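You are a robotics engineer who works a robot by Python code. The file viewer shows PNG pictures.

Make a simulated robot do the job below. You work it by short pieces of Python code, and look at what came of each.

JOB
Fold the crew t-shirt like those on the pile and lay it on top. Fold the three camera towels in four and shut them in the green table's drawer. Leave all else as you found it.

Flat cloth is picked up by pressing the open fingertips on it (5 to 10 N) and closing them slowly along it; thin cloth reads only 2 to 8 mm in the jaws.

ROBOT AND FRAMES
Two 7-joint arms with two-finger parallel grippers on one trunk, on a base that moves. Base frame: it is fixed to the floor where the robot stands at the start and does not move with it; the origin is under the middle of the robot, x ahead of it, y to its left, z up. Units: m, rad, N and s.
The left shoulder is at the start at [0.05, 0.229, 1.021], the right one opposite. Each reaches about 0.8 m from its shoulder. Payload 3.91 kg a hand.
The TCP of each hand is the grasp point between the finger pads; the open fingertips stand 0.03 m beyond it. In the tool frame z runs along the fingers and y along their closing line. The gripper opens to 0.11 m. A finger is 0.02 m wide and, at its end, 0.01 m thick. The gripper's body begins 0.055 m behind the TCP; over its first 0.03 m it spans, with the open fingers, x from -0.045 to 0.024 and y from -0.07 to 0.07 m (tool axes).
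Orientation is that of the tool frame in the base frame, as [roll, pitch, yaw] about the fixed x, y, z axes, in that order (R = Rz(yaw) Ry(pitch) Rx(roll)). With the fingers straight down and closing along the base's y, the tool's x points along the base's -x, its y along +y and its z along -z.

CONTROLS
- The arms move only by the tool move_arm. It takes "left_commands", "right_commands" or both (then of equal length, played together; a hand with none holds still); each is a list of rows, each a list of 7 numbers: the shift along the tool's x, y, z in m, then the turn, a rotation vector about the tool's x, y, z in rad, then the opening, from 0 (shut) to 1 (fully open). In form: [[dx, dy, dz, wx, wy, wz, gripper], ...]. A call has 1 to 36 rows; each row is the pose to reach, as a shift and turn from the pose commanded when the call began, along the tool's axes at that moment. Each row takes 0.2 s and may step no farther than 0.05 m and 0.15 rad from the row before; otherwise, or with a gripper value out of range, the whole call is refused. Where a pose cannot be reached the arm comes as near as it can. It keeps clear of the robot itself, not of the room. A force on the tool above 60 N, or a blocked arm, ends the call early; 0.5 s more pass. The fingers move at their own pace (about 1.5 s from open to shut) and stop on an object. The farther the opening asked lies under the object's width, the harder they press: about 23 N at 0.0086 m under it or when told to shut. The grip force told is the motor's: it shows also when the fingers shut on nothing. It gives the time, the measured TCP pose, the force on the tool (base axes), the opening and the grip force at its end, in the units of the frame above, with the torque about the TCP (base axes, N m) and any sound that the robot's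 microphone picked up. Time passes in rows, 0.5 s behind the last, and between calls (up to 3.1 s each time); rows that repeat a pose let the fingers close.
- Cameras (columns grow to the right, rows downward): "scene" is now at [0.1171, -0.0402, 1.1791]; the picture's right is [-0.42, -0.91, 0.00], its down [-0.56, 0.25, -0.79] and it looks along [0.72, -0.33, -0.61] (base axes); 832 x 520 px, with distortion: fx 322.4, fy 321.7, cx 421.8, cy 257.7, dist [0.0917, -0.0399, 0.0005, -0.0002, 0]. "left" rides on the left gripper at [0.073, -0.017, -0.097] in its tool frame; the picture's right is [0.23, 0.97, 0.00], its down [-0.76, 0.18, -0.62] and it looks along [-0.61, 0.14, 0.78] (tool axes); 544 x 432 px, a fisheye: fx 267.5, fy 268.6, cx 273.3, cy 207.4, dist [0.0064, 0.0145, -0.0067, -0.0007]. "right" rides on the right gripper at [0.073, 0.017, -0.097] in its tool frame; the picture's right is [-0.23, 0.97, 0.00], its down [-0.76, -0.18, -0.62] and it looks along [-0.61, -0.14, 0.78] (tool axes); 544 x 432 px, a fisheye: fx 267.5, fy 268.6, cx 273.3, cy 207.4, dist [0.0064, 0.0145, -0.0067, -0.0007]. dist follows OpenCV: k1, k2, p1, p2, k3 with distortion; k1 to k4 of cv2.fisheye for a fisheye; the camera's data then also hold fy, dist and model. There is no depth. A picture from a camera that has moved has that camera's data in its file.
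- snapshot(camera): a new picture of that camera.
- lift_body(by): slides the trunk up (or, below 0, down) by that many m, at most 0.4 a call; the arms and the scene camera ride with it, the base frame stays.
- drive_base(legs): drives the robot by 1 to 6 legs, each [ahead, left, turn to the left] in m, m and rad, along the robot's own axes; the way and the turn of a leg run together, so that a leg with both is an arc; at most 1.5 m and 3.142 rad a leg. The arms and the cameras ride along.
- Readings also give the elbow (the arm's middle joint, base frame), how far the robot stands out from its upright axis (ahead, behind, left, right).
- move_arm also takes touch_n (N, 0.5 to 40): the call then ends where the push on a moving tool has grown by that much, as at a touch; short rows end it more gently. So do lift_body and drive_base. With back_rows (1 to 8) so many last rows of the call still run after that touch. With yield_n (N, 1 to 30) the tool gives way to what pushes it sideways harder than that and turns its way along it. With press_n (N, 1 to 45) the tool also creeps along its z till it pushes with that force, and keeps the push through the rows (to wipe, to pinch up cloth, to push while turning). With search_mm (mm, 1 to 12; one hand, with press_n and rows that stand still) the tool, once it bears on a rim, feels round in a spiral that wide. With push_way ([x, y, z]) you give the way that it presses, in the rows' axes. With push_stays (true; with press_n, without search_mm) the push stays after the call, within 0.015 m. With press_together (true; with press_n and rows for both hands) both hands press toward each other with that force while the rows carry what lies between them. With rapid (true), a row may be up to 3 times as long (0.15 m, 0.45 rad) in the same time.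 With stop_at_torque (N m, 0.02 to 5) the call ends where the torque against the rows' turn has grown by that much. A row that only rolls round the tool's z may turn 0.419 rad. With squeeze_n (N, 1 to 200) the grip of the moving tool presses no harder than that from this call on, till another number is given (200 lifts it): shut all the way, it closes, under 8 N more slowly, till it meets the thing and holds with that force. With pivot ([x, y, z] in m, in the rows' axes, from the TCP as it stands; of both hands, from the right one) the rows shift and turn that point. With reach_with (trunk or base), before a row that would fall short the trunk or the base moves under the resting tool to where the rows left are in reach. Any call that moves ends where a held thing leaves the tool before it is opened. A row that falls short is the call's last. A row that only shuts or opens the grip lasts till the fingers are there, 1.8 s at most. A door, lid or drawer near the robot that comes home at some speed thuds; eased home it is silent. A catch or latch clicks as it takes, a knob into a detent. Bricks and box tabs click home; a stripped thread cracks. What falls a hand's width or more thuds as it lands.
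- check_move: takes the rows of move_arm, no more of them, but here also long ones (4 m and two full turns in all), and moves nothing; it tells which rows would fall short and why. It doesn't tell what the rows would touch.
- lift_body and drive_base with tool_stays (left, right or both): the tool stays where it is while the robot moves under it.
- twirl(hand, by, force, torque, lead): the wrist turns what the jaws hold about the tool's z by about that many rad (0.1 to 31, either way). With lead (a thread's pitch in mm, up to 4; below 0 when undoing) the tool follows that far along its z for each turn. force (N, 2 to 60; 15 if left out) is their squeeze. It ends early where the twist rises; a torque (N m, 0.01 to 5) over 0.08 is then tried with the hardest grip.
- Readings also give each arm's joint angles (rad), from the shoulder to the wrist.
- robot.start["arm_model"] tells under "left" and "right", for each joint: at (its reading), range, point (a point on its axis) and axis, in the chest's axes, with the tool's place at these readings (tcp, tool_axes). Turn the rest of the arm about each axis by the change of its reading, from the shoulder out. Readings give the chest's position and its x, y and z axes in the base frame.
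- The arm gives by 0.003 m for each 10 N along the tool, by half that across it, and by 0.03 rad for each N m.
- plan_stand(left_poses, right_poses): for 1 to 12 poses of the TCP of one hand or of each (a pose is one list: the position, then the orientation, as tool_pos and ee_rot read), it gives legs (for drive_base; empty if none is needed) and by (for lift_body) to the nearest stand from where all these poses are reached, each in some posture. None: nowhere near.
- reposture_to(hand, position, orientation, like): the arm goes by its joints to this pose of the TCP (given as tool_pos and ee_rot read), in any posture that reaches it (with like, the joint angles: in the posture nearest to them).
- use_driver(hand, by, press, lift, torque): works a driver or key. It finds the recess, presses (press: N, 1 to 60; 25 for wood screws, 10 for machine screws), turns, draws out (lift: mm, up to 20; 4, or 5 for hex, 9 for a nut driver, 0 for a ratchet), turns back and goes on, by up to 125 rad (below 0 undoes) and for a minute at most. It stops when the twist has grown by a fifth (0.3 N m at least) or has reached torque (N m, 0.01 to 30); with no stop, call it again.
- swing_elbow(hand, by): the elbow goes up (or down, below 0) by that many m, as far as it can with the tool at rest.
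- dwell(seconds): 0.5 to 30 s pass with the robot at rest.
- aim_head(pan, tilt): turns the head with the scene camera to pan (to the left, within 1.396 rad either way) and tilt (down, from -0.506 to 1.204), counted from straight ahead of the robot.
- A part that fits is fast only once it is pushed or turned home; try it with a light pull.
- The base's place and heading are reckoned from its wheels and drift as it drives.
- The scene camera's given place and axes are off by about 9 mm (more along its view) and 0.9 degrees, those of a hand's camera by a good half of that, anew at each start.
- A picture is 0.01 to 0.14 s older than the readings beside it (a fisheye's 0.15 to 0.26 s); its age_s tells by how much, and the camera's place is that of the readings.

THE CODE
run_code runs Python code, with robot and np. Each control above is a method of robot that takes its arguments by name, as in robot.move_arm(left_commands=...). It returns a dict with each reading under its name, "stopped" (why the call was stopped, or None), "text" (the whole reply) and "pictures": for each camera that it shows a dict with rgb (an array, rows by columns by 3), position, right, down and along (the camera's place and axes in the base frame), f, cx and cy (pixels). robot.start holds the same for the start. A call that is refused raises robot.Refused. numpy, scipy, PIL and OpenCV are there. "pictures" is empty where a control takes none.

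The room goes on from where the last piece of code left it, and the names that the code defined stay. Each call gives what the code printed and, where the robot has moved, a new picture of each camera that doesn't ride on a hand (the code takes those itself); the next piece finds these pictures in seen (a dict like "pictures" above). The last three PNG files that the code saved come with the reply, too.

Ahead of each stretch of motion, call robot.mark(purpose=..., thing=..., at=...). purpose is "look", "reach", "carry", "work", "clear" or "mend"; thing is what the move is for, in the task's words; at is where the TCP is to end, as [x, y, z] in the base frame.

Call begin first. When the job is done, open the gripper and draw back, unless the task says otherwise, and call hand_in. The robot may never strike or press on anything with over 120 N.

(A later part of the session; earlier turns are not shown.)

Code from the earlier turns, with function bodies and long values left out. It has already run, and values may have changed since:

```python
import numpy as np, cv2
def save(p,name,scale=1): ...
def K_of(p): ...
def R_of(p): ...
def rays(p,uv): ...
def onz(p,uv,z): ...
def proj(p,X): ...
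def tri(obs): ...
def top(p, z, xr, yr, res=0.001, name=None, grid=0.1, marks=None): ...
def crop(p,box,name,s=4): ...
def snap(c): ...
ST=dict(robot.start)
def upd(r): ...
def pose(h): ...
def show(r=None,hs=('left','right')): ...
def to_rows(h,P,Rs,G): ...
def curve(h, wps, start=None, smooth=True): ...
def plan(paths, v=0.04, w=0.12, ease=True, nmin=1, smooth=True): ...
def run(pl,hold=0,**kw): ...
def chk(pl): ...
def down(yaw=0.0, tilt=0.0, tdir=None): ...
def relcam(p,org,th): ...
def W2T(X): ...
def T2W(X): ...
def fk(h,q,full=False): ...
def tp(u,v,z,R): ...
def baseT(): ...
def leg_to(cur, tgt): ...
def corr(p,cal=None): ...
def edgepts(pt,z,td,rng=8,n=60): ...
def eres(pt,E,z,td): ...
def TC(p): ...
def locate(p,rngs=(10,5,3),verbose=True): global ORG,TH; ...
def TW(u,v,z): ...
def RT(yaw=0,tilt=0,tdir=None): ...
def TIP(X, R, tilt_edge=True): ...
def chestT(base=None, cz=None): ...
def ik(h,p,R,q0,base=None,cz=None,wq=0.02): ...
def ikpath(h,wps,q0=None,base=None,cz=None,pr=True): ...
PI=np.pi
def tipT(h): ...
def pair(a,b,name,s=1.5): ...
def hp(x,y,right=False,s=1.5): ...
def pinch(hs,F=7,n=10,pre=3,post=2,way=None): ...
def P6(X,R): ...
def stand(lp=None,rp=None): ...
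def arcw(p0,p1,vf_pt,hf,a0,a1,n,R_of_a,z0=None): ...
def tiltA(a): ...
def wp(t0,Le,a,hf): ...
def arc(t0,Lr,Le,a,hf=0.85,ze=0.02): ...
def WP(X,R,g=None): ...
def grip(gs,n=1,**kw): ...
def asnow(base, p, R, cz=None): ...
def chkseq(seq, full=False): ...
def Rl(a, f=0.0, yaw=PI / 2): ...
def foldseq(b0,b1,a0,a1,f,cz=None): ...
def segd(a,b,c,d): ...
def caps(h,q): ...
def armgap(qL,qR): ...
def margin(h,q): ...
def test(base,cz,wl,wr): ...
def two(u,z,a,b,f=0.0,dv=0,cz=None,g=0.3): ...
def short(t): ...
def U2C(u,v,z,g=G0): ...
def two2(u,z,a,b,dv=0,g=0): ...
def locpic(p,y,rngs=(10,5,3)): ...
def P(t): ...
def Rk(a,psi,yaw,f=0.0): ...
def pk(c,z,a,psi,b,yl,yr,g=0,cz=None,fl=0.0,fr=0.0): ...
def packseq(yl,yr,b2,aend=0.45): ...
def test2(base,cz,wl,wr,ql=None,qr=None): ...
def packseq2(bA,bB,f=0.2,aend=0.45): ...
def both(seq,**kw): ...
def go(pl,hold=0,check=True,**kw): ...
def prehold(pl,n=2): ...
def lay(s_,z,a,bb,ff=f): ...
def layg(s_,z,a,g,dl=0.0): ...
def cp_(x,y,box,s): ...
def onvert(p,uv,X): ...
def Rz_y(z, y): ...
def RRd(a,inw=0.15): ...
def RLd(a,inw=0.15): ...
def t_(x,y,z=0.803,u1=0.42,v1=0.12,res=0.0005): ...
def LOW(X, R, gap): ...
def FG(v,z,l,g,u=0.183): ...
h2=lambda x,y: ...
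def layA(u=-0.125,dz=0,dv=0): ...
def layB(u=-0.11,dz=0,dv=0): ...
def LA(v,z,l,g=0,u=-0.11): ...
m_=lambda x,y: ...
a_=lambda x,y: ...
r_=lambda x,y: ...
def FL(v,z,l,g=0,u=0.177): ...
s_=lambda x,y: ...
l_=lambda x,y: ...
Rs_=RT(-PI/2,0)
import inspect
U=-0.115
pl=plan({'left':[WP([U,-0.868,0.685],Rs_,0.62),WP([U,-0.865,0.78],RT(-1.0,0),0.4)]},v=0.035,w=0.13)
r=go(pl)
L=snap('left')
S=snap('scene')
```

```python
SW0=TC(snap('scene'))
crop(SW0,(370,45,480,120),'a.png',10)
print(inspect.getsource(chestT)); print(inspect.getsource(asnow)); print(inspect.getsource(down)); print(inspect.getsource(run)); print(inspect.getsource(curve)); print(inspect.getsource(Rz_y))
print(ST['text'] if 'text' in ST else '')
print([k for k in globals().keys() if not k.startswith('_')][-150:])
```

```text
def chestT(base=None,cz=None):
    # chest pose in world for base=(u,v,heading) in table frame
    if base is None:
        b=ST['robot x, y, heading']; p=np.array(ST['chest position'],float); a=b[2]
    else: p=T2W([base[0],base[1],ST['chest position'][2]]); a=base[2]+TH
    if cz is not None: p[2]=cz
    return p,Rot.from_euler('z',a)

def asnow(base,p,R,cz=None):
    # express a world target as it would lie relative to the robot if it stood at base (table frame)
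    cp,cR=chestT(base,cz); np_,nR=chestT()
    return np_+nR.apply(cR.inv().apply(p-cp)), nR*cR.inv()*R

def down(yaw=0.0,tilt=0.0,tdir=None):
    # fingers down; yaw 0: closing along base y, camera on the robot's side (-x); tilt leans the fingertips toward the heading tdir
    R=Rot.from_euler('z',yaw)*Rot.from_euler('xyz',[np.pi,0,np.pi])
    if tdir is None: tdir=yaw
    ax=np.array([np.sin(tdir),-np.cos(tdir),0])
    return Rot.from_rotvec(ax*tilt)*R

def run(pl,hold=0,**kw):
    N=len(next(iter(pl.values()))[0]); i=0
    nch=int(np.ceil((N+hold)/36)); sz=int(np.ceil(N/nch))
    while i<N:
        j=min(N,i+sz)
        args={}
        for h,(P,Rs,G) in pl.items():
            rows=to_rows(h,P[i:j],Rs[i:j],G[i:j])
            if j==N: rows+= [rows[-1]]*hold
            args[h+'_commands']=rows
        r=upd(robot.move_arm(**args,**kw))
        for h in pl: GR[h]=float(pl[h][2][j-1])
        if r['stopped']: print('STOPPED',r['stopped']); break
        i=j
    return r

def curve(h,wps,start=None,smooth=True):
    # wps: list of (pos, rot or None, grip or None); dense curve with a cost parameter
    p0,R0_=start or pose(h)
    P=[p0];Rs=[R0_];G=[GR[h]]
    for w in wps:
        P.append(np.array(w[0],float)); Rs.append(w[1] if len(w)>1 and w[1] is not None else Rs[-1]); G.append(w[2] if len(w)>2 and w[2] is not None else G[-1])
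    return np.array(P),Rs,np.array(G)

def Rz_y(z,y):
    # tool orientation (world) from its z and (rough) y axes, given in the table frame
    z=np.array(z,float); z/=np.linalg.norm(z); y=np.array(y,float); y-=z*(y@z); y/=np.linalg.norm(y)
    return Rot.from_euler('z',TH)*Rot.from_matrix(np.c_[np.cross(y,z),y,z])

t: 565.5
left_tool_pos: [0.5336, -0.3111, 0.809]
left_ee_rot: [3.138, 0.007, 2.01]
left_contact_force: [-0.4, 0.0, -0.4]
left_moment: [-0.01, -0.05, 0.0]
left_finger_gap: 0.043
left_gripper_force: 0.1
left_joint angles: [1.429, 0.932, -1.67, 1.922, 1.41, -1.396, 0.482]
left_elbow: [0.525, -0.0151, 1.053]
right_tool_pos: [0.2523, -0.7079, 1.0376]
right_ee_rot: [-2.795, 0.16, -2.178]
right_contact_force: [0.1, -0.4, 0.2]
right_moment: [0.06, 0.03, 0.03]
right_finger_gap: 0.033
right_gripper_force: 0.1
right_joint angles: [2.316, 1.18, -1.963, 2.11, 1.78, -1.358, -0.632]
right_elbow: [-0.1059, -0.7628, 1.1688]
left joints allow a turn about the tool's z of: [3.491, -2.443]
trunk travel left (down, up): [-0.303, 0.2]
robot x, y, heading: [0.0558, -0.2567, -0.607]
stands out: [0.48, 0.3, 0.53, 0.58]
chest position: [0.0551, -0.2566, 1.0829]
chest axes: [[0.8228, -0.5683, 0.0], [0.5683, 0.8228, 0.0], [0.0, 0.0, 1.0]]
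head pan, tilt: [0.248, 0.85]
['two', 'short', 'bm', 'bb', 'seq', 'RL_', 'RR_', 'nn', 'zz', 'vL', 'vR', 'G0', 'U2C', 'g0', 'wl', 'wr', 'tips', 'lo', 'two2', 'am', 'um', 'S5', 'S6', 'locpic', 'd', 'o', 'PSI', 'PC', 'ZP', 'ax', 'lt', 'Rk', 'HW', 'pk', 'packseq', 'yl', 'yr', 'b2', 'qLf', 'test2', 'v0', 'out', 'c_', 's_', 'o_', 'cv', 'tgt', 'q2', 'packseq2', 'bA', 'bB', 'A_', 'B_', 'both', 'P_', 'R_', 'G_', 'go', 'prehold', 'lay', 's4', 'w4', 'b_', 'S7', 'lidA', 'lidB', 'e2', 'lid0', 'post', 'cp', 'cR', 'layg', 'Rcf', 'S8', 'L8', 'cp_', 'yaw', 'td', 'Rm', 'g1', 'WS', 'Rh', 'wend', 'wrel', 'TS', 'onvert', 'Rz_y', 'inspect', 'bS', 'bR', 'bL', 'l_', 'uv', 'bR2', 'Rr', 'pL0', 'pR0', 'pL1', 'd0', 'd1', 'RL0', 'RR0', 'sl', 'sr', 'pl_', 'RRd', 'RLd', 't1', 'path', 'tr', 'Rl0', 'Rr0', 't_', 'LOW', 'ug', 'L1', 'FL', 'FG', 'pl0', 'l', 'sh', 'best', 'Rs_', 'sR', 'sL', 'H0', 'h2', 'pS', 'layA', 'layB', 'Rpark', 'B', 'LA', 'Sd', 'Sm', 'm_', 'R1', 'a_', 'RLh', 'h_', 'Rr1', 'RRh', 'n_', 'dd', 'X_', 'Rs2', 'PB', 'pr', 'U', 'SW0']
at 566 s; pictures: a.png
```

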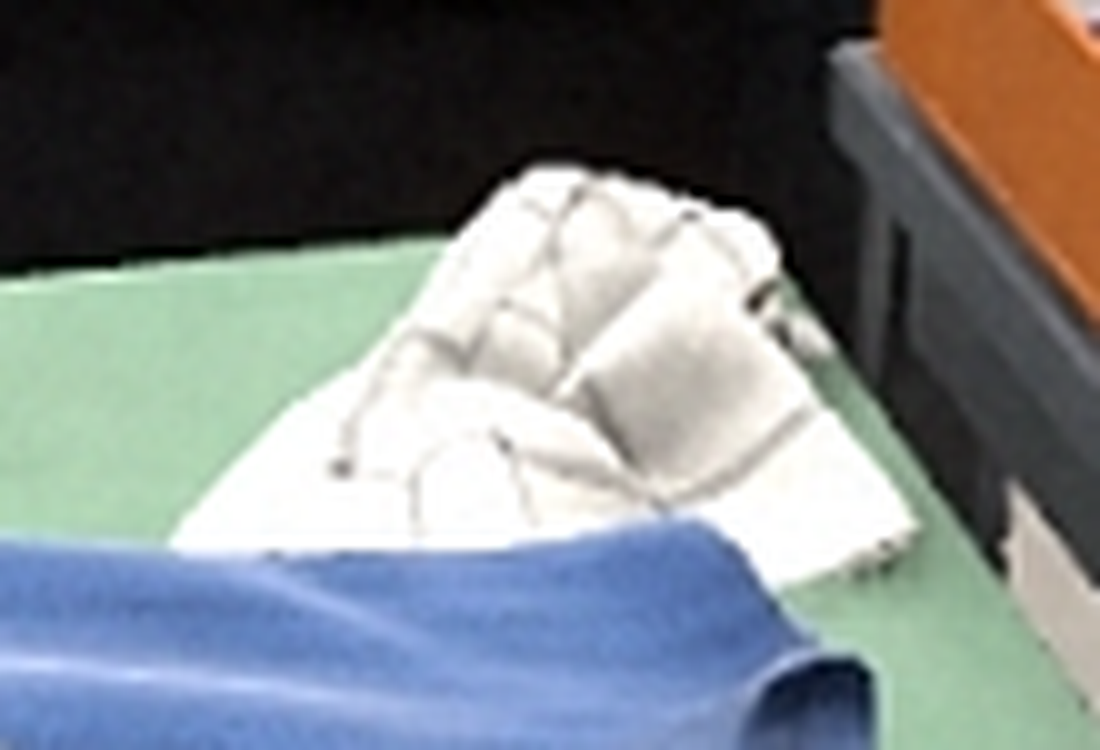

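```python
bW=(-0.275,-0.46,0.36)
qR=np.array(ST['right_joint angles'])
for cz in (1.083,1.12,1.16):
  for h,l in [(-0.5,0.5),(-0.5,0.65),(-0.8,0.6),(-1.0,0.6),(-0.8,0.75)]:
    for flip in (0,PI):
        R=RT(h+flip,l,h); X=[0.475,-1.005,0.80]
        q,e,pts=ik('right',TIP(X,R),R,qR,bW,cz)
        cam=W2T(TIP(X,R)+R.apply([0.073,0.017,-0.097]))
        cp,cR=chestT(bW,cz)
        el=W2T(cp+cR.apply(pts[3][0])); wr=W2T(cp+cR.apply(pts[5][0]))
        print(cz,h,l,'flip' if flip else '    ','e %.4f'%e,q.round(2),'cam',cam.round(2),'elbow',el.round(2),'wrist',wr.round(2))
```

```text
1.083 -0.5 0.5      e 0.0024 [ 1.39  0.92 -2.09  0.13  2.19 -0.88  0.05] cam [ 0.37 -0.93  0.88] elbow [ 0.12 -0.81  1.04] wrist [ 0.38 -0.95  0.99]
1.083 -0.5 0.5 flip e 0.0067 [ 1.33  1.04 -1.55  0.38  1.57 -0.89 -2.89] cam [ 0.47 -1.02  0.95] elbow [ 0.1  -0.84  1.04] wrist [ 0.38 -0.95  0.99]
1.083 -0.5 0.65      e 0.0001 [ 1.61  1.13 -2.29  0.66  1.84 -0.58  0.47] cam [ 0.36 -0.93  0.86] elbow [ 0.09 -0.86  1.08] wrist [ 0.36 -0.94  0.98]
1.083 -0.5 0.65 flip e 0.0001 [ 1.59  1.14 -2.23  0.66  1.8  -0.59 -2.66] cam [ 0.45 -1.01  0.95] elbow [ 0.08 -0.86  1.07] wrist [ 0.36 -0.94  0.98]
1.083 -0.8 0.6      e 0.0001 [ 1.51  0.98 -2.2   0.45  1.76 -0.78  0.77] cam [ 0.4  -0.9   0.86] elbow [ 0.11 -0.82  1.06] wrist [ 0.39 -0.92  0.98]
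1.083 -0.8 0.6 flip e 0.0001 [ 1.51  0.98 -2.18  0.45  1.75 -0.78 -2.38] cam [ 0.45 -1.01  0.95] elbow [ 0.11 -0.83  1.06] wrist [ 0.39 -0.92  0.98]
1.083 -1.0 0.6      e 0.0028 [ 1.38  0.82 -2.09  0.13  1.77 -0.9   0.83] cam [ 0.42 -0.88  0.86] elbow [ 0.13 -0.78  1.03] wrist [ 0.4  -0.9   0.98]
1.083 -1.0 0.6 flip e 0.0028 [ 1.38  0.82 -2.11  0.13  1.79 -0.9  -2.31] cam [ 0.45 -1.    0.95] elbow [ 0.13 -0.78  1.03] wrist [ 0.4  -0.9   0.98]
1.083 -0.8 0.75      e 0.0001 [ 1.62  1.07 -2.33  0.73  1.39 -0.66  1.19] cam [ 0.39 -0.89  0.84] elbow [ 0.1  -0.85  1.08] wrist [ 0.37 -0.9   0.96]
1.083 -0.8 0.75 flip e 0.0002 [ 1.62  1.07 -2.32  0.73  1.38 -0.66 -1.95] cam [ 0.44 -0.99  0.94] elbow [ 0.1  -0.85  1.08] wrist [ 0.37 -0.9   0.96]
1.12 -0.5 0.5      e 0.0078 [ 1.3   0.9  -2.08  0.13  2.25 -0.8   0.05] cam [ 0.37 -0.93  0.88] elbow [ 0.12 -0.81  1.06] wrist [ 0.37 -0.95  0.99]
1.12 -0.5 0.5 flip e 0.0114 [ 1.23  1.01 -1.49  0.35  1.57 -0.81 -2.88] cam [ 0.47 -1.02  0.95] elbow [ 0.1  -0.83  1.06] wrist [ 0.37 -0.94  0.99]
1.12 -0.5 0.65      e 0.0001 [ 1.45  1.07 -2.24  0.55  1.97 -0.52  0.4 ] cam [ 0.36 -0.93  0.86] elbow [ 0.1  -0.85  1.09] wrist [ 0.36 -0.94  0.98]
1.12 -0.5 0.65 flip e 0.0002 [ 1.43  1.08 -2.18  0.55  1.92 -0.53 -2.73] cam [ 0.45 -1.01  0.95] elbow [ 0.09 -0.85  1.09] wrist [ 0.36 -0.94  0.98]
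1.12 -0.8 0.6      e 0.0002 [ 1.32  0.87 -2.11  0.2   1.92 -0.75  0.63] cam [ 0.4  -0.9   0.86] elbow [ 0.12 -0.8   1.06] wrist [ 0.39 -0.92  0.98]
1.12 -0.8 0.6 flip e 0.0002 [ 1.32  0.87 -2.1   0.2   1.91 -0.75 -2.52] cam [ 0.45 -1.01  0.95] elbow [ 0.12 -0.8   1.06] wrist [ 0.39 -0.92  0.98]
1.12 -1.0 0.6      e 0.0087 [ 1.3   0.81 -2.09  0.13  1.8  -0.83  0.87] cam [ 0.42 -0.88  0.86] elbow [ 0.13 -0.78  1.05] wrist [ 0.4  -0.9   0.98]
1.12 -1.0 0.6 flip e 0.0087 [ 1.3   0.81 -2.12  0.13  1.83 -0.82 -2.28] cam [ 0.45 -1.    0.95] elbow [ 0.13 -0.78  1.05] wrist [ 0.4  -0.9   0.98]
1.12 -0.8 0.75      e 0.0001 [ 1.48  1.01 -2.33  0.62  1.48 -0.58  1.19] cam [ 0.39 -0.89  0.84] elbow [ 0.11 -0.83  1.09] wrist [ 0.37 -0.9   0.96]
1.12 -0.8 0.75 flip e 0.0002 [ 1.48  1.01 -2.31  0.63  1.47 -0.58 -1.96] cam [ 0.44 -0.99  0.94] elbow [ 0.11 -0.83  1.09] wrist [ 0.37 -0.9   0.96]
1.16 -0.5 0.5      e 0.0180 [ 1.27  0.96 -2.13  0.32  2.21 -0.64  0.18] cam [ 0.37 -0.93  0.88] elbow [ 0.11 -0.82  1.09] wrist [ 0.36 -0.94  0.99]
1.16 -0.5 0.5 flip e 0.0216 [ 1.14  1.01 -1.52  0.39  1.57 -0.71 -2.79] cam [ 0.47 -1.02  0.95] elbow [ 0.1  -0.83  1.08] wrist [ 0.36 -0.94  0.99]
1.16 -0.5 0.65      e 0.0001 [ 1.22  0.96 -2.08  0.32  2.16 -0.51  0.21] cam [ 0.36 -0.93  0.86] elbow [ 0.1  -0.82  1.08] wrist [ 0.36 -0.94  0.98]
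1.16 -0.5 0.65 flip e 0.0002 [ 1.21  0.96 -2.03  0.32  2.11 -0.52 -2.92] cam [ 0.45 -1.01  0.95] elbow [ 0.1  -0.82  1.08] wrist [ 0.36 -0.94  0.98]
1.16 -0.8 0.6      e 0.0086 [ 1.2   0.82 -2.08  0.13  1.98 -0.67  0.61] cam [ 0.4  -0.9   0.86] elbow [ 0.12 -0.79  1.07] wrist [ 0.38 -0.91  0.98]
1.16 -0.8 0.6 flip e 0.0086 [ 1.2   0.82 -2.07  0.13  1.97 -0.67 -2.53] cam [ 0.45 -1.01  0.95] elbow [ 0.12 -0.79  1.07] wrist [ 0.38 -0.91  0.98]
1.16 -1.0 0.6      e 0.0178 [ 1.24  0.83 -2.12  0.22  1.79 -0.73  0.97] cam [ 0.42 -0.88  0.86] elbow [ 0.12 -0.79  1.08] wrist [ 0.39 -0.89  0.98]
1.16 -1.0 0.6 flip e 0.0210 [ 1.3   0.89 -2.17  0.37  1.7  -0.7  -2.05] cam [ 0.45 -1.    0.95] elbow [ 0.12 -0.8   1.09] wrist [ 0.38 -0.89  0.98]
1.16 -0.8 0.75      e 0.0001 [ 1.29  0.91 -2.26  0.42  1.63 -0.52  1.08] cam [ 0.39 -0.89  0.84] elbow [ 0.11 -0.81  1.09] wrist [ 0.37 -0.9   0.96]
1.16 -0.8 0.75 flip e 0.0001 [ 1.29  0.91 -2.25  0.43  1.62 -0.52 -2.06] cam [ 0.44 -0.99  0.94] elbow [ 0.11 -0.81  1.09] wrist [ 0.37 -0.9   0.96]
at 566 s; pictures: none, as the robot has not moved
```

```python
b=baseT(); hh=b[2]-0.6
Rtr=RT(hh,0.6,hh)
robot.mark(purpose='clear',thing='drawer',at=list(map(float,TIP([-0.12,-0.84,0.98],Rtr))))
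pl=plan({'left':[WP([-0.115,-0.86,0.87],RT(-1.05,0.2),0.4),WP([-0.12,-0.84,0.98],Rtr,0.4)]},v=0.045,w=0.13)
r=go(pl); show(r,('left',))
robot.mark(purpose='reach',thing='white camera towel',at=list(map(float,T2W([0.475,-1.005,0.83]))))
mid=(-0.56,-0.50,0.0)
r=upd(robot.drive_base(legs=[leg_to(b,mid),leg_to(mid,(-0.28,-0.455,0.36))])); show(r)
r=upd(robot.aim_head(pan=-0.75,tilt=0.7))
S=snap('scene'); locate(S,(16,8,4,3)); save(S,'s.png',2)
```

```text
t 567.5 stopped: None base [0.0558, -0.2567, -0.607] chest [0.0552, -0.2567, 1.083]
  left [0.5269, -0.2717, 1.0052] [-3.141, 0.6, 1.932] F [-0.1, 0.5, -0.3] gap 0.043 gf 0.0 q [1.67, 1.433, -1.363, 2.307, 1.616, -1.211, 0.307]
t 573.1 stopped: None base [0.4242, 0.12, 0.257] chest [0.4242, 0.1204, 1.0832]
  left [0.7427, 0.4685, 1.0046] [3.141, 0.599, 2.792] F [0.1, 0.2, -0.3] gap 0.043 gf 0.1 q [1.669, 1.433, -1.363, 2.306, 1.614, -1.213, 0.305]
  right [0.8944, -0.0244, 1.0372] [-2.794, 0.16, -1.317] F [0.4, 0.0, 0.1] gap 0.033 gf 0.0 q [2.316, 1.18, -1.963, 2.11, 1.78, -1.358, -0.632]
edges [25, 44, 7, 26] res 0.18 baseT [-0.28  -0.451  0.387] -> [-0.278 -0.455  0.355]
at 575 s; pictures: scene, s.png
```

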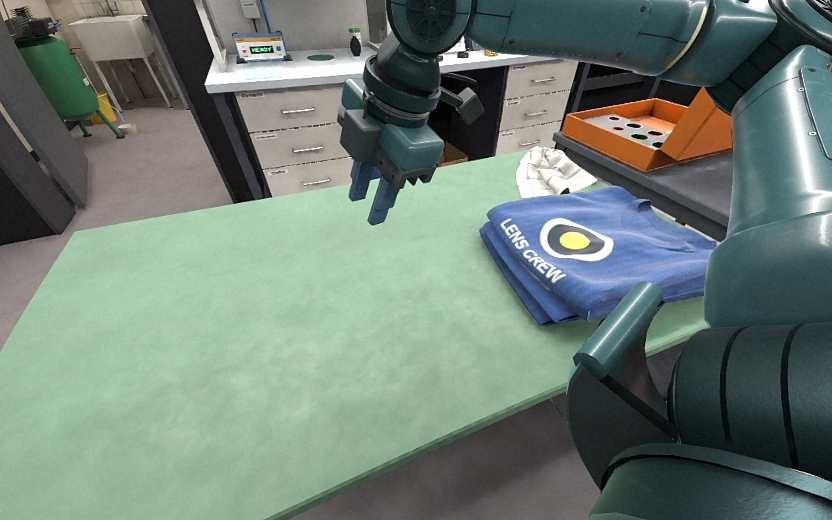

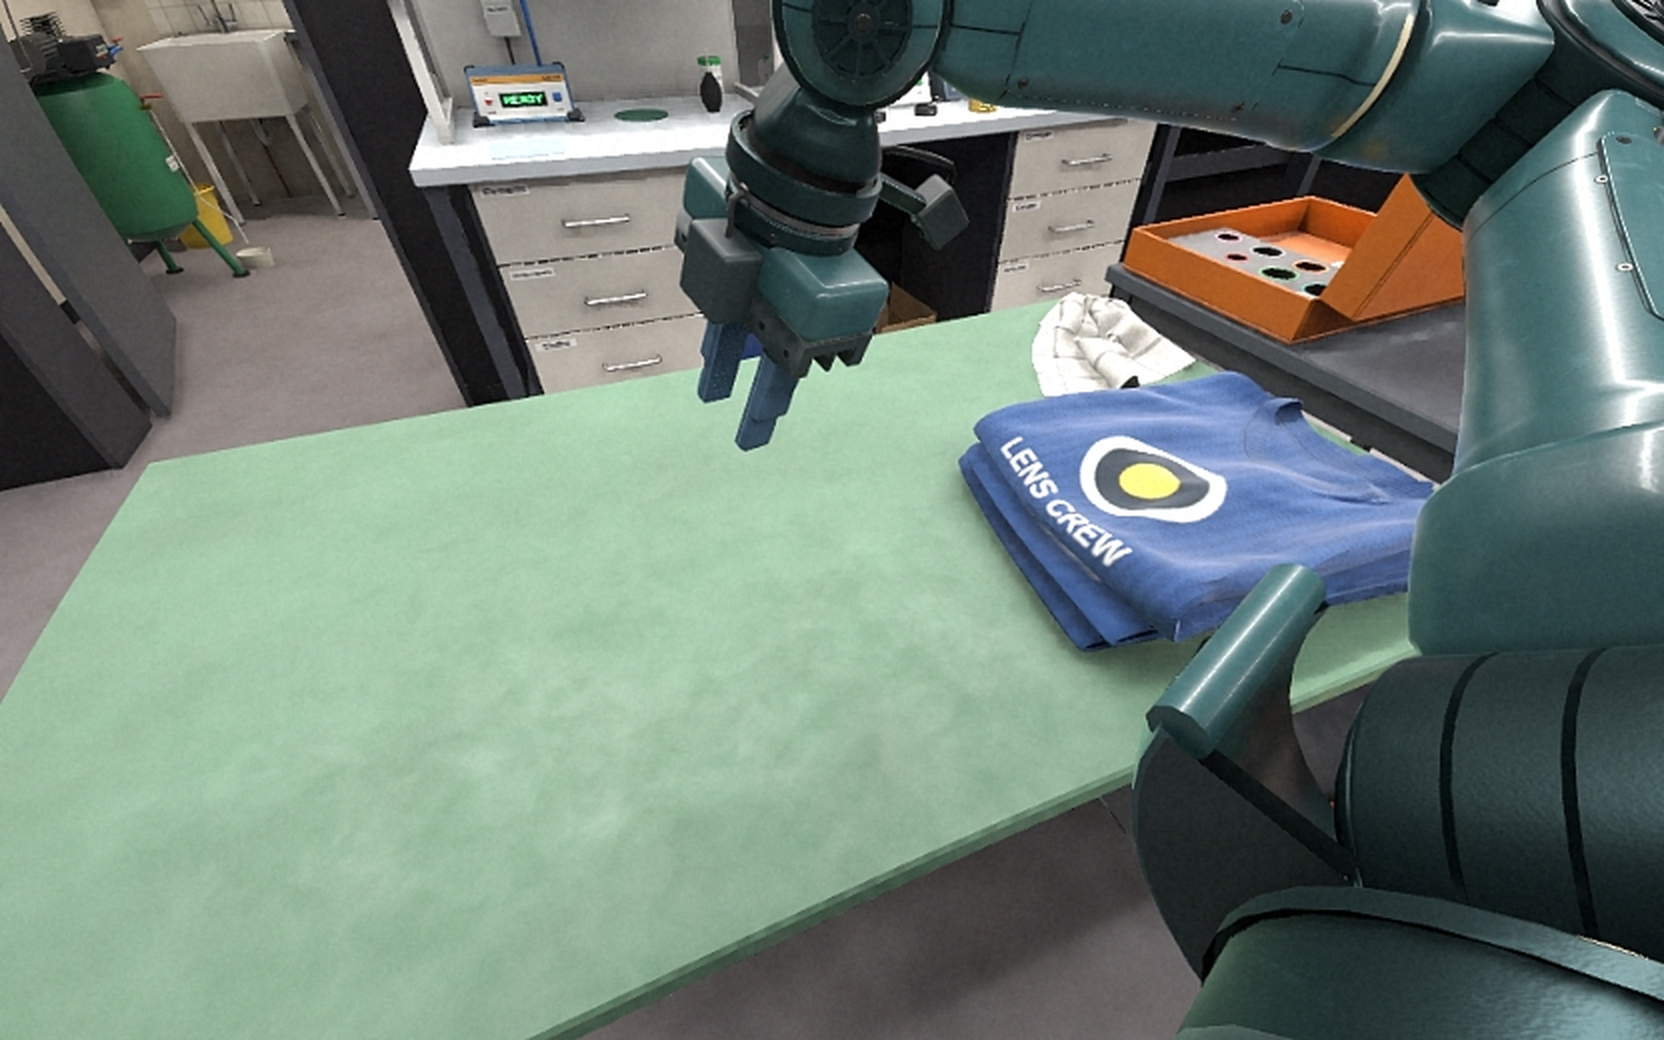

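```python
Rw=RT(-0.75+PI,0.62,-0.75)
robot.mark(purpose='reach',thing='white camera towel',at=list(map(float,TIP([0.475,-1.005,0.80],Rw))))
print(tipT('right'))
pl=plan({'right':[WP([0.36,-0.80,0.98],RT(-0.95+PI,0.45,-0.5),0.4),WP([0.455,-0.975,0.90],Rw,0.5)]},v=0.045,w=0.13)
r=go(pl); show(r,('right',))
S=snap('scene'); RW1=TC(snap('right')); save(RW1,'a.png',2)
top(RW1,0.80,(0.33,0.72),(-1.27,-0.85),0.0005,'t.png',0.05)
```

```text
[ 0.21238817 -0.54506725  1.0094544 ]
t 577.6 stopped: None base [0.4247, 0.1201, 0.257] chest [0.4244, 0.1205, 1.0841]
  right [1.0911, -0.4564, 0.9249] [3.14, -0.621, -0.842] F [0.0, 0.0, 0.2] gap 0.055 gf 0.1 q [1.885, 1.208, -2.114, 0.92, 1.318, -1.025, -2.206]
at 578 s; pictures: scene, a.png, t.png
```

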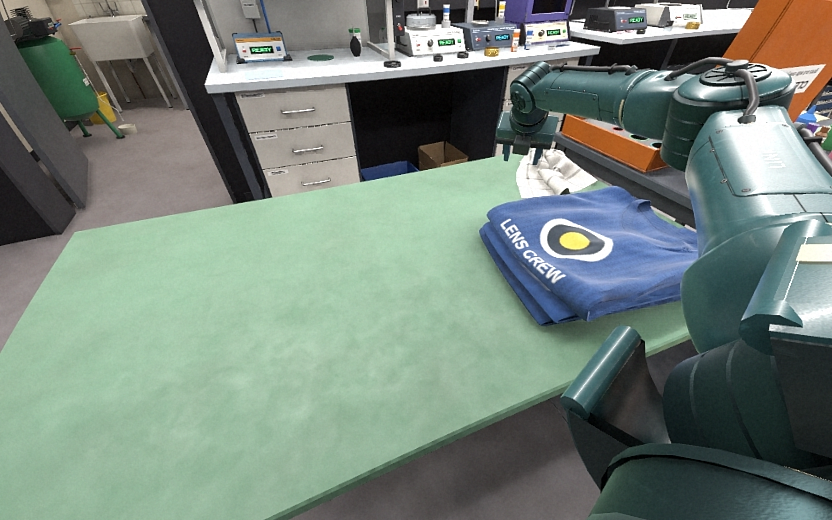

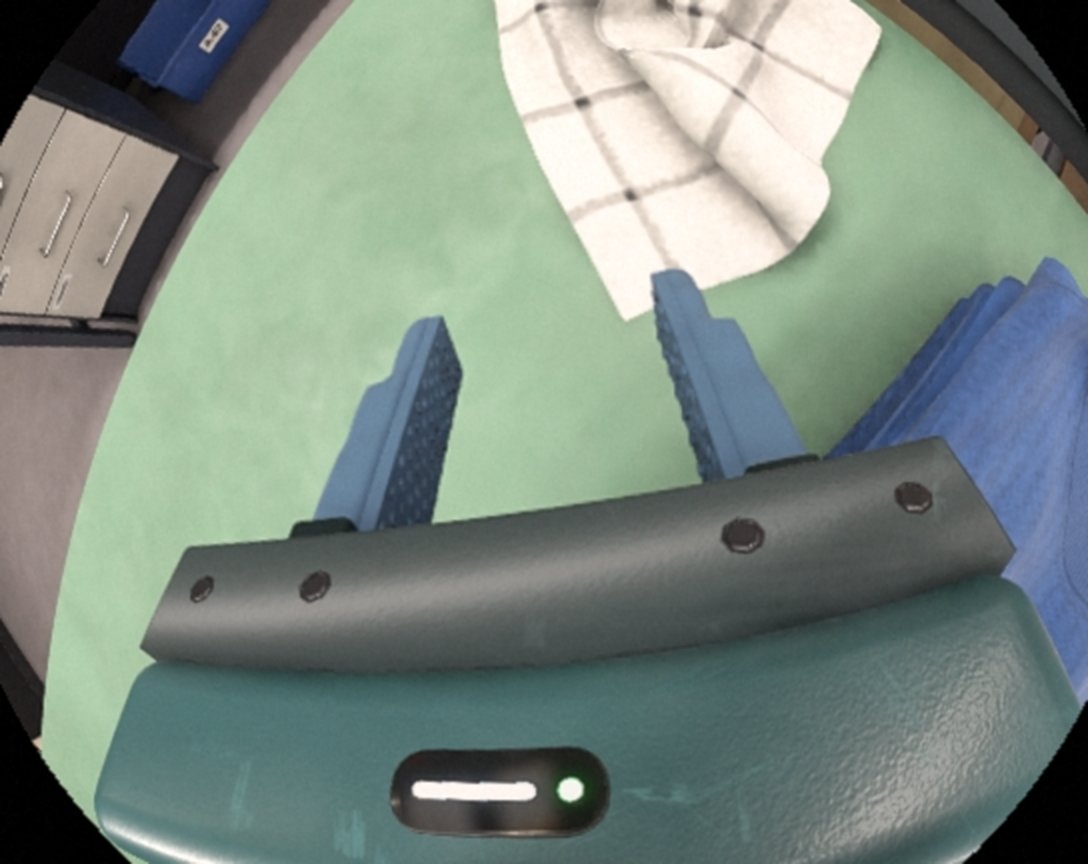

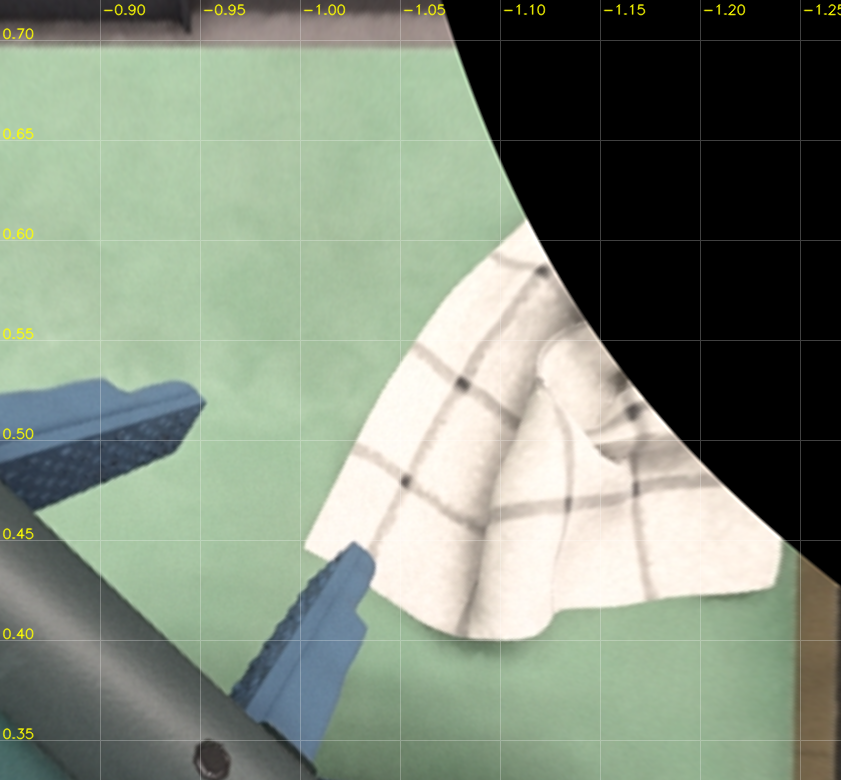

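```python
c=onz(RW1,[h2(626,321)],0.80)[0]; print(c)
for h,l in [(-0.85,0.65),(-0.95,0.7),(-1.05,0.75),(-0.9,0.75)]:
    R=RT(h+PI,l,h); bis=np.array([np.cos(-1.25),np.sin(-1.25),0]); hd=np.array([np.cos(h),np.sin(h),0])
    X=c+0.028*bis+0.01*np.cos(l)*hd; X[2]=0.798+0.01*np.sin(l)
    pl=plan({'right':[WP(X+[0,0,0.02],R,0.33),WP(X-[0,0,0.006],R,0.33)]},v=0.03)
    q,e,pts=ik('right',TIP(X,R),R,ST['right_joint angles'])
    body=[W2T(TIP(X,R)+R.apply(o)).round(3) for o in ([-0.045,0.07,-0.055],[-0.045,0.07,-0.085],[-0.045,0,-0.085])]
    print(h,l,X.round(3),short(chk(pl)),q.round(2),body)
```

```text
[ 0.44575877 -1.0019609   0.8       ]
-0.85 0.65 [ 0.46  -1.035  0.804] every row is in reach [ 1.46  1.03 -2.07  0.44  1.62 -0.76 -2.33] [array([ 0.35 , -1.015,  0.844]), array([ 0.338, -1.002,  0.868]), array([ 0.39 , -0.955,  0.868])]
-0.95 0.7 [ 0.459 -1.035  0.804] every row is in reach [ 1.48  1.01 -2.12  0.48  1.5  -0.78 -2.1 ] [array([ 0.35 , -1.003,  0.84 ]), array([ 0.339, -0.987,  0.863]), array([ 0.396, -0.946,  0.863])]
-1.05 0.75 [ 0.458 -1.035  0.805] every row is in reach [ 1.46  0.97 -2.14  0.45  1.42 -0.82 -1.93] [array([ 0.352, -0.991,  0.836]), array([ 0.342, -0.973,  0.858]), array([ 0.403, -0.938,  0.858])]
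-0.9 0.75 [ 0.459 -1.034  0.805] every row is in reach [ 1.53  1.08 -2.17  0.62  1.37 -0.72 -1.99] [array([ 0.348, -1.007,  0.836]), array([ 0.335, -0.991,  0.858]), array([ 0.39 , -0.947,  0.858])]
at 578 s; pictures: scene
```

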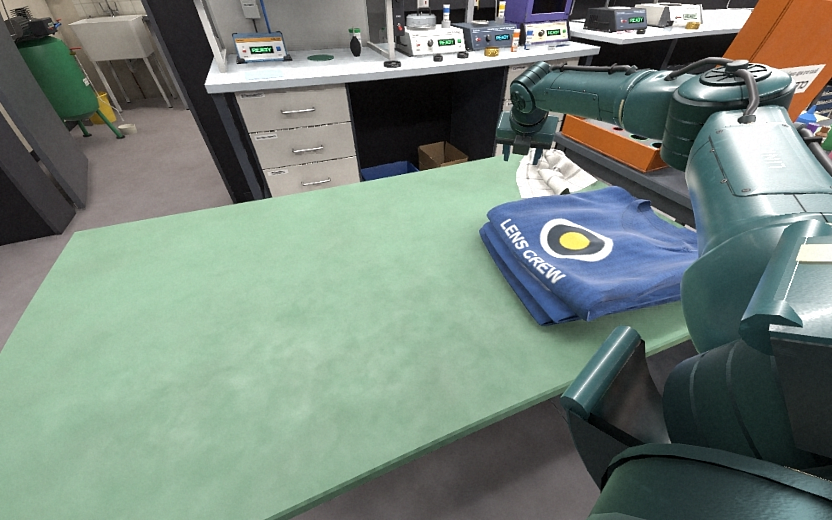

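```python
for z in (0.80,0.83,0.86):
    print(z,onz(RW1,[h2(830,455),h2(900,365),h2(965,297),h2(1050,260),h2(900,440),h2(980,345),h2(1030,285)],z).round(3).tolist())
for h,l in [(-0.85,0.6),(-0.85,0.65),(-0.95,0.65),(-1.0,0.65),(-1.05,0.7),(-1.15,0.75)]:
    R=RT(h+PI,l,h); bis=np.array([np.cos(-1.25),np.sin(-1.25),0]); hd=np.array([np.cos(h),np.sin(h),0])
    X=c+0.030*bis+0.01*np.cos(l)*hd; X[2]=0.798+0.01*np.sin(l)
    pl=plan({'right':[WP(X+[0,0,0.02],R,0.33),WP(X-[0,0,0.006],R,0.33)]},v=0.03)
    q,e,pts=ik('right',TIP(X,R),R,ST['right_joint angles'])
    body=[W2T(TIP(X,R)+R.apply(o)).round(3).tolist() for o in ([-0.024,0.065,-0.055],[-0.024,0.065,-0.1],[-0.045,0.025,-0.055],[-0.045,0.025,-0.11])]
    print(h,l,X.round(3),short(chk(pl)),q.round(2),body)
```

```text
0.8 [[0.329, -1.012, 0.8], [0.324, -1.07, 0.8], [0.311, -1.126, 0.8], [0.27, -1.191, 0.8], [0.301, -1.042, 0.8], [0.289, -1.112, 0.8], [0.276, -1.166, 0.8]]
0.83 [[0.341, -1.008, 0.83], [0.337, -1.059, 0.83], [0.326, -1.108, 0.83], [0.29, -1.165, 0.83], [0.317, -1.034, 0.83], [0.306, -1.096, 0.83], [0.295, -1.143, 0.83]]
0.86 [[0.354, -1.004, 0.86], [0.35, -1.048, 0.86], [0.341, -1.09, 0.86], [0.31, -1.139, 0.86], [0.333, -1.026, 0.86], [0.324, -1.079, 0.86], [0.314, -1.12, 0.86]]
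-0.85 0.6 [ 0.461 -1.037  0.804] right : row 6 (row 6: joint 4 at its end (1 is at the shoulder) [ 1.36  0.9  -1.96  0.13  1.8  -0.83 -2.59] [[0.367, -1.029, 0.86], [0.35, -1.01, 0.897], [0.386, -0.989, 0.848], [0.365, -0.966, 0.894]]
-0.85 0.65 [ 0.46  -1.036  0.804] every row is in reach [ 1.45  1.02 -2.06  0.41  1.64 -0.76 -2.35] [[0.365, -1.026, 0.857], [0.347, -1.006, 0.893], [0.384, -0.987, 0.844], [0.362, -0.962, 0.888]]
-0.95 0.65 [ 0.46  -1.037  0.804] every row is in reach [ 1.4   0.93 -2.03  0.25  1.66 -0.82 -2.32] [[0.366, -1.017, 0.857], [0.35, -0.995, 0.893], [0.389, -0.98, 0.844], [0.369, -0.953, 0.888]]
-1.0 0.65 [ 0.46  -1.037  0.804] right : row 6 (row 6: the arm is stretched [ 1.36  0.87 -2.    0.13  1.68 -0.85 -2.34] [[0.367, -1.013, 0.857], [0.352, -0.99, 0.893], [0.391, -0.977, 0.844], [0.373, -0.949, 0.888]]
-1.05 0.7 [ 0.459 -1.037  0.804] every row is in reach [ 1.39  0.9  -2.07  0.25  1.57 -0.84 -2.14] [[0.366, -1.006, 0.854], [0.352, -0.981, 0.888], [0.393, -0.972, 0.84], [0.375, -0.941, 0.883]]
-1.15 0.75 [ 0.458 -1.037  0.805] right : row 6 (row 6: joint 4 at its end (1 is at the shoulder) [ 1.34  0.82 -2.06  0.13  1.53 -0.87 -2.04] [[0.368, -0.995, 0.851], [0.356, -0.967, 0.884], [0.398, -0.964, 0.836], [0.383, -0.93, 0.877]]
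at 578 s; pictures: scene
```

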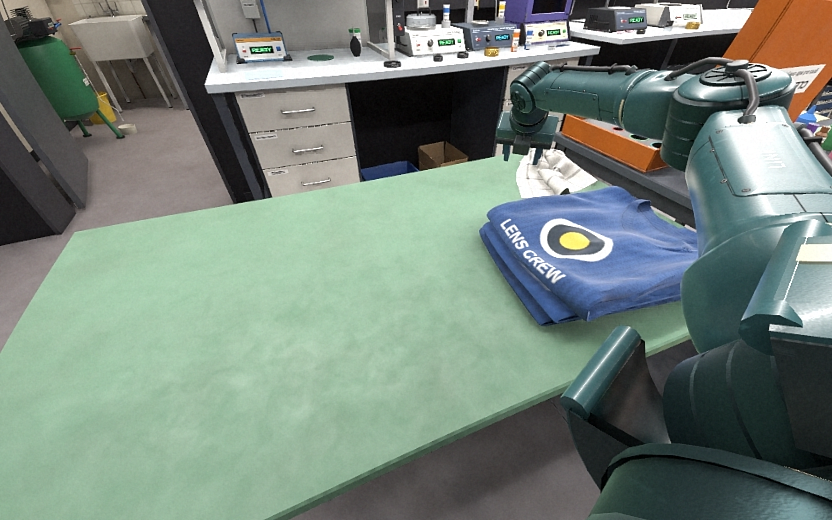

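```python
h,l=-0.95,0.68
Rw=RT(h+PI,l,h); hd=np.array([np.cos(h),np.sin(h),0])
Xw=c+0.031*bis+0.01*np.cos(l)*hd; Xw[2]=0.798+0.01*np.sin(l)
robot.mark(purpose='reach',thing='white camera towel',at=list(map(float,TIP(Xw,Rw))))
pl=plan({'right':[WP(Xw+[0,0.012,0.05],Rw,0.36),WP(Xw+[0,0,0.016],Rw,0.34)]},v=0.03)
r=go(pl)
pl=plan({'right':[WP(Xw-[0,0,0.008],Rw,0.34)]},v=0.004,ease=False)
r=go(pl,touch_n=3.0,check=False); show(r,('right',)); print(tipT('right'))
RW2=TC(snap('right')); save(RW2,'a.png',2)
```

```text
STOPPED stopped in row 5 (right hand): the force on the tool changed by as much as was asked; the commanded pose now lies on the row's line, as far along as the tool got
t 581.2 stopped: stopped in row 5 (right hand): the force on the tool changed by as much as was asked; the commanded pose now lies on the row's line, as far along as the tool got base [0.4247, 0.1201, 0.257] chest [0.4244, 0.1206, 1.0841]
  right [1.0927, -0.5152, 0.831] [-3.14, -0.679, -1.054] F [0.3, -0.2, 1.2] gap 0.037 gf 0.1 q [1.428, 0.981, -2.007, 0.372, 1.52, -0.81, -2.208]
[ 0.4599858  -1.03753908  0.807654  ]
at 581 s; pictures: scene, a.png
```

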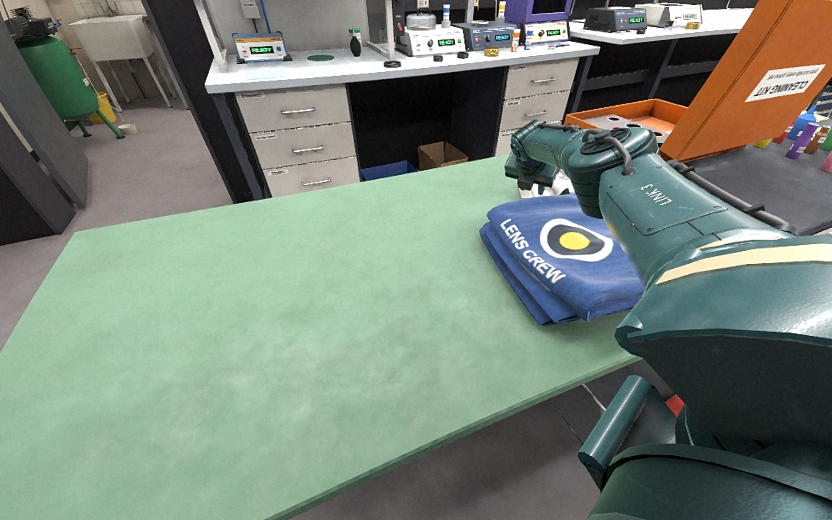

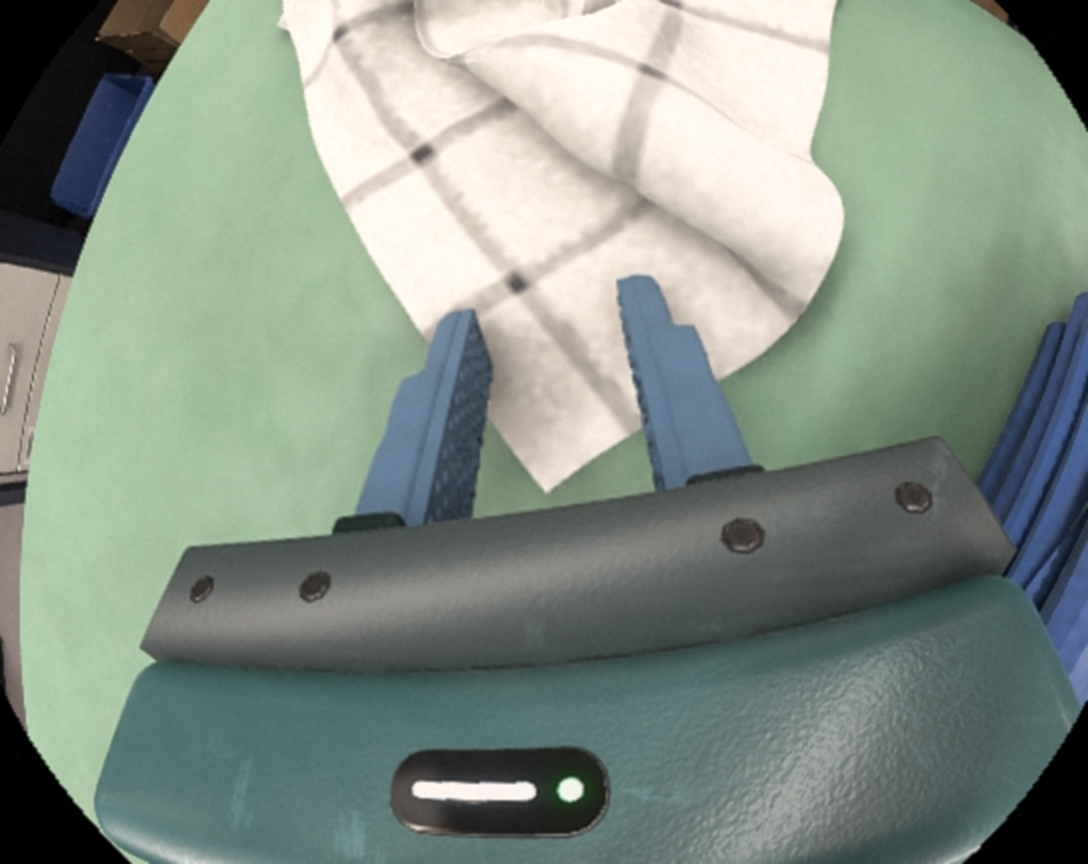

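```python
r=pinch(['right'],F=6,n=9,pre=3,post=2); show(r,('right',)); print(tipT('right'))
RW3=TC(snap('right')); save(RW3,'a.png',2)
```

```text
t 586.2 stopped: None base [0.4247, 0.1201, 0.257] chest [0.424, 0.121, 1.0841]
  right [1.0924, -0.516, 0.8303] [-3.138, -0.682, -1.051] F [-0.4, 0.5, 5.5] gap 0.002 gf 22.6 q [1.421, 0.983, -1.997, 0.372, 1.513, -0.805, -2.21]
[ 0.45990067 -1.03835397  0.80701074]
at 586 s; pictures: scene, a.png
```

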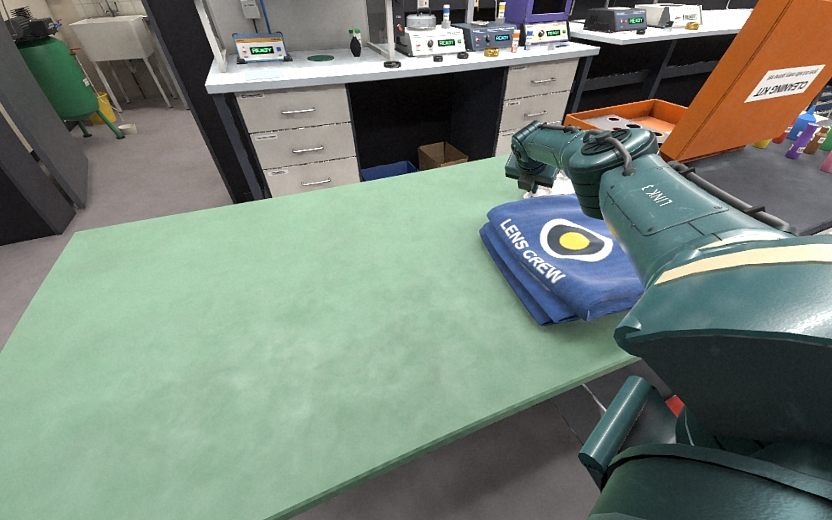

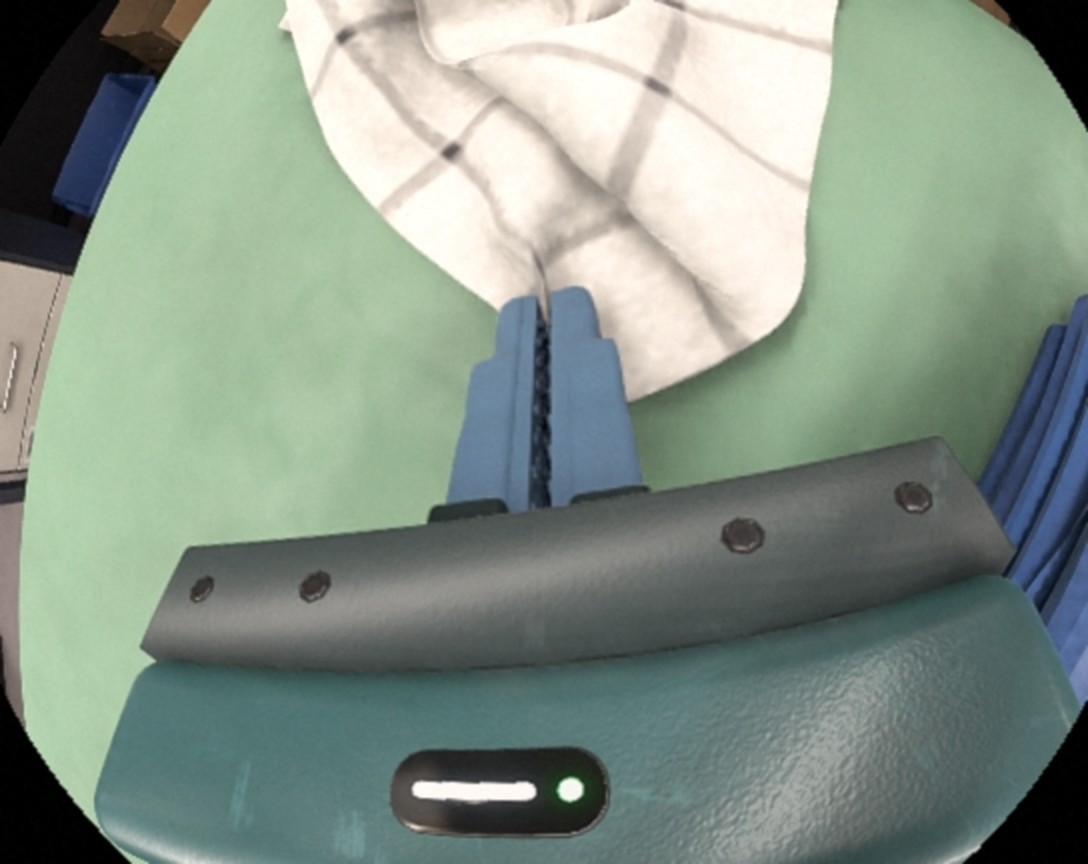

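```python
Rh=RRd(0.25,0.3)
wps=[WP([0.466,-1.025,0.85],Rw,0),WP([0.49,-0.95,0.95],RT(-0.95+PI,0.7,-0.7),0),WP([0.50,-0.76,1.06],RT(-1.1+PI,0.65,-0.2),0),WP([0.42,-0.55,1.11],RRd(0.5,0.2),0),WP([0.18,-0.37,1.11],Rh,0)]
pl=plan({'right':wps},v=0.04,w=0.12)
print(len(pl['right'][0]),short(chk(pl)))
print(tipT('left'))
```

```text
24 every row is in reach
[ 0.02091559 -0.08088234  0.97992304]
at 586 s; pictures: scene
```

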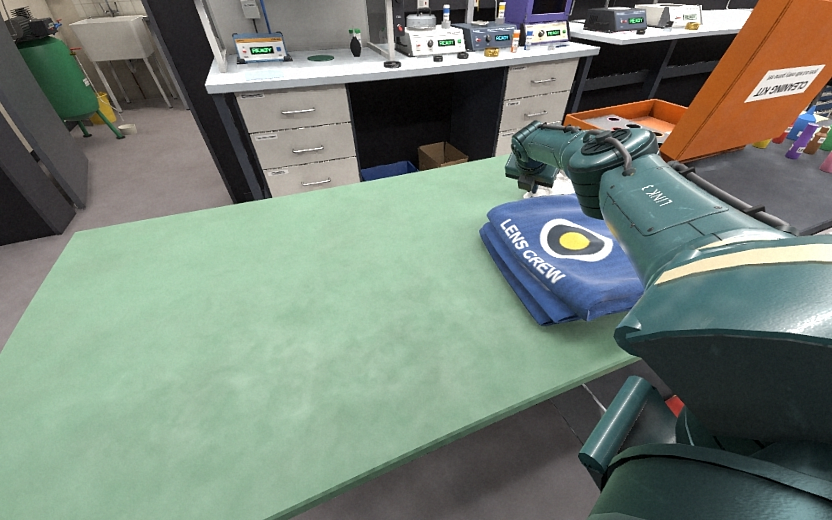

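```python
robot.mark(purpose='carry',thing='white camera towel',at=list(map(float,TIP([0.18,-0.37,1.29],Rh))))
r=go(pl); show(r,('right',))
if not r['stopped'] and r['right_finger_gap']>0.0008:
    r=upd(robot.lift_body(by=1.26-ST['chest position'][2]))
    r=upd(robot.drive_base(legs=[leg_to(baseT(),(-0.29,-0.335,0.0))])); show(r)
    r=upd(robot.aim_head(pan=0.0,tilt=0.85))
    S=snap('scene'); locate(S,(16,8,4,3)); save(S,'s.png',2)
    print(tipT('left'),tipT('right'))
```

```text
t 591.6 stopped: None base [0.4247, 0.1201, 0.257] chest [0.4246, 0.1205, 1.0837]
  right [0.8807, 0.1527, 1.1355] [-2.909, 0.302, -1.671] F [0.2, -0.2, -0.1] gap 0.002 gf 23.2 q [2.211, 0.593, -1.632, 1.744, 1.923, -1.463, 0.002]
t 596.4 stopped: None base [0.4237, 0.2393, -0.107] chest [0.4235, 0.2385, 1.26]
  left [0.8441, 0.4529, 1.1812] [3.141, 0.599, 2.435] F [0.4, 0.0, -0.4] gap 0.043 gf 0.1 q [1.669, 1.433, -1.363, 2.307, 1.614, -1.213, 0.305]
  right [0.8632, 0.1077, 1.3115] [-2.908, 0.302, -2.028] F [0.0, -0.1, -0.3] gap 0.002 gf 23.6 q [2.21, 0.595, -1.632, 1.742, 1.922, -1.463, -0.002]
edges [60, 42, 26, 48] res 0.26 baseT [-0.29  -0.336 -0.011] -> [-0.294 -0.335 -0.001]
[ 0.11548246 -0.08733069  1.15652301] [ 0.16680007 -0.41331186  1.28363559]
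at 598 s; pictures: scene, s.png
```

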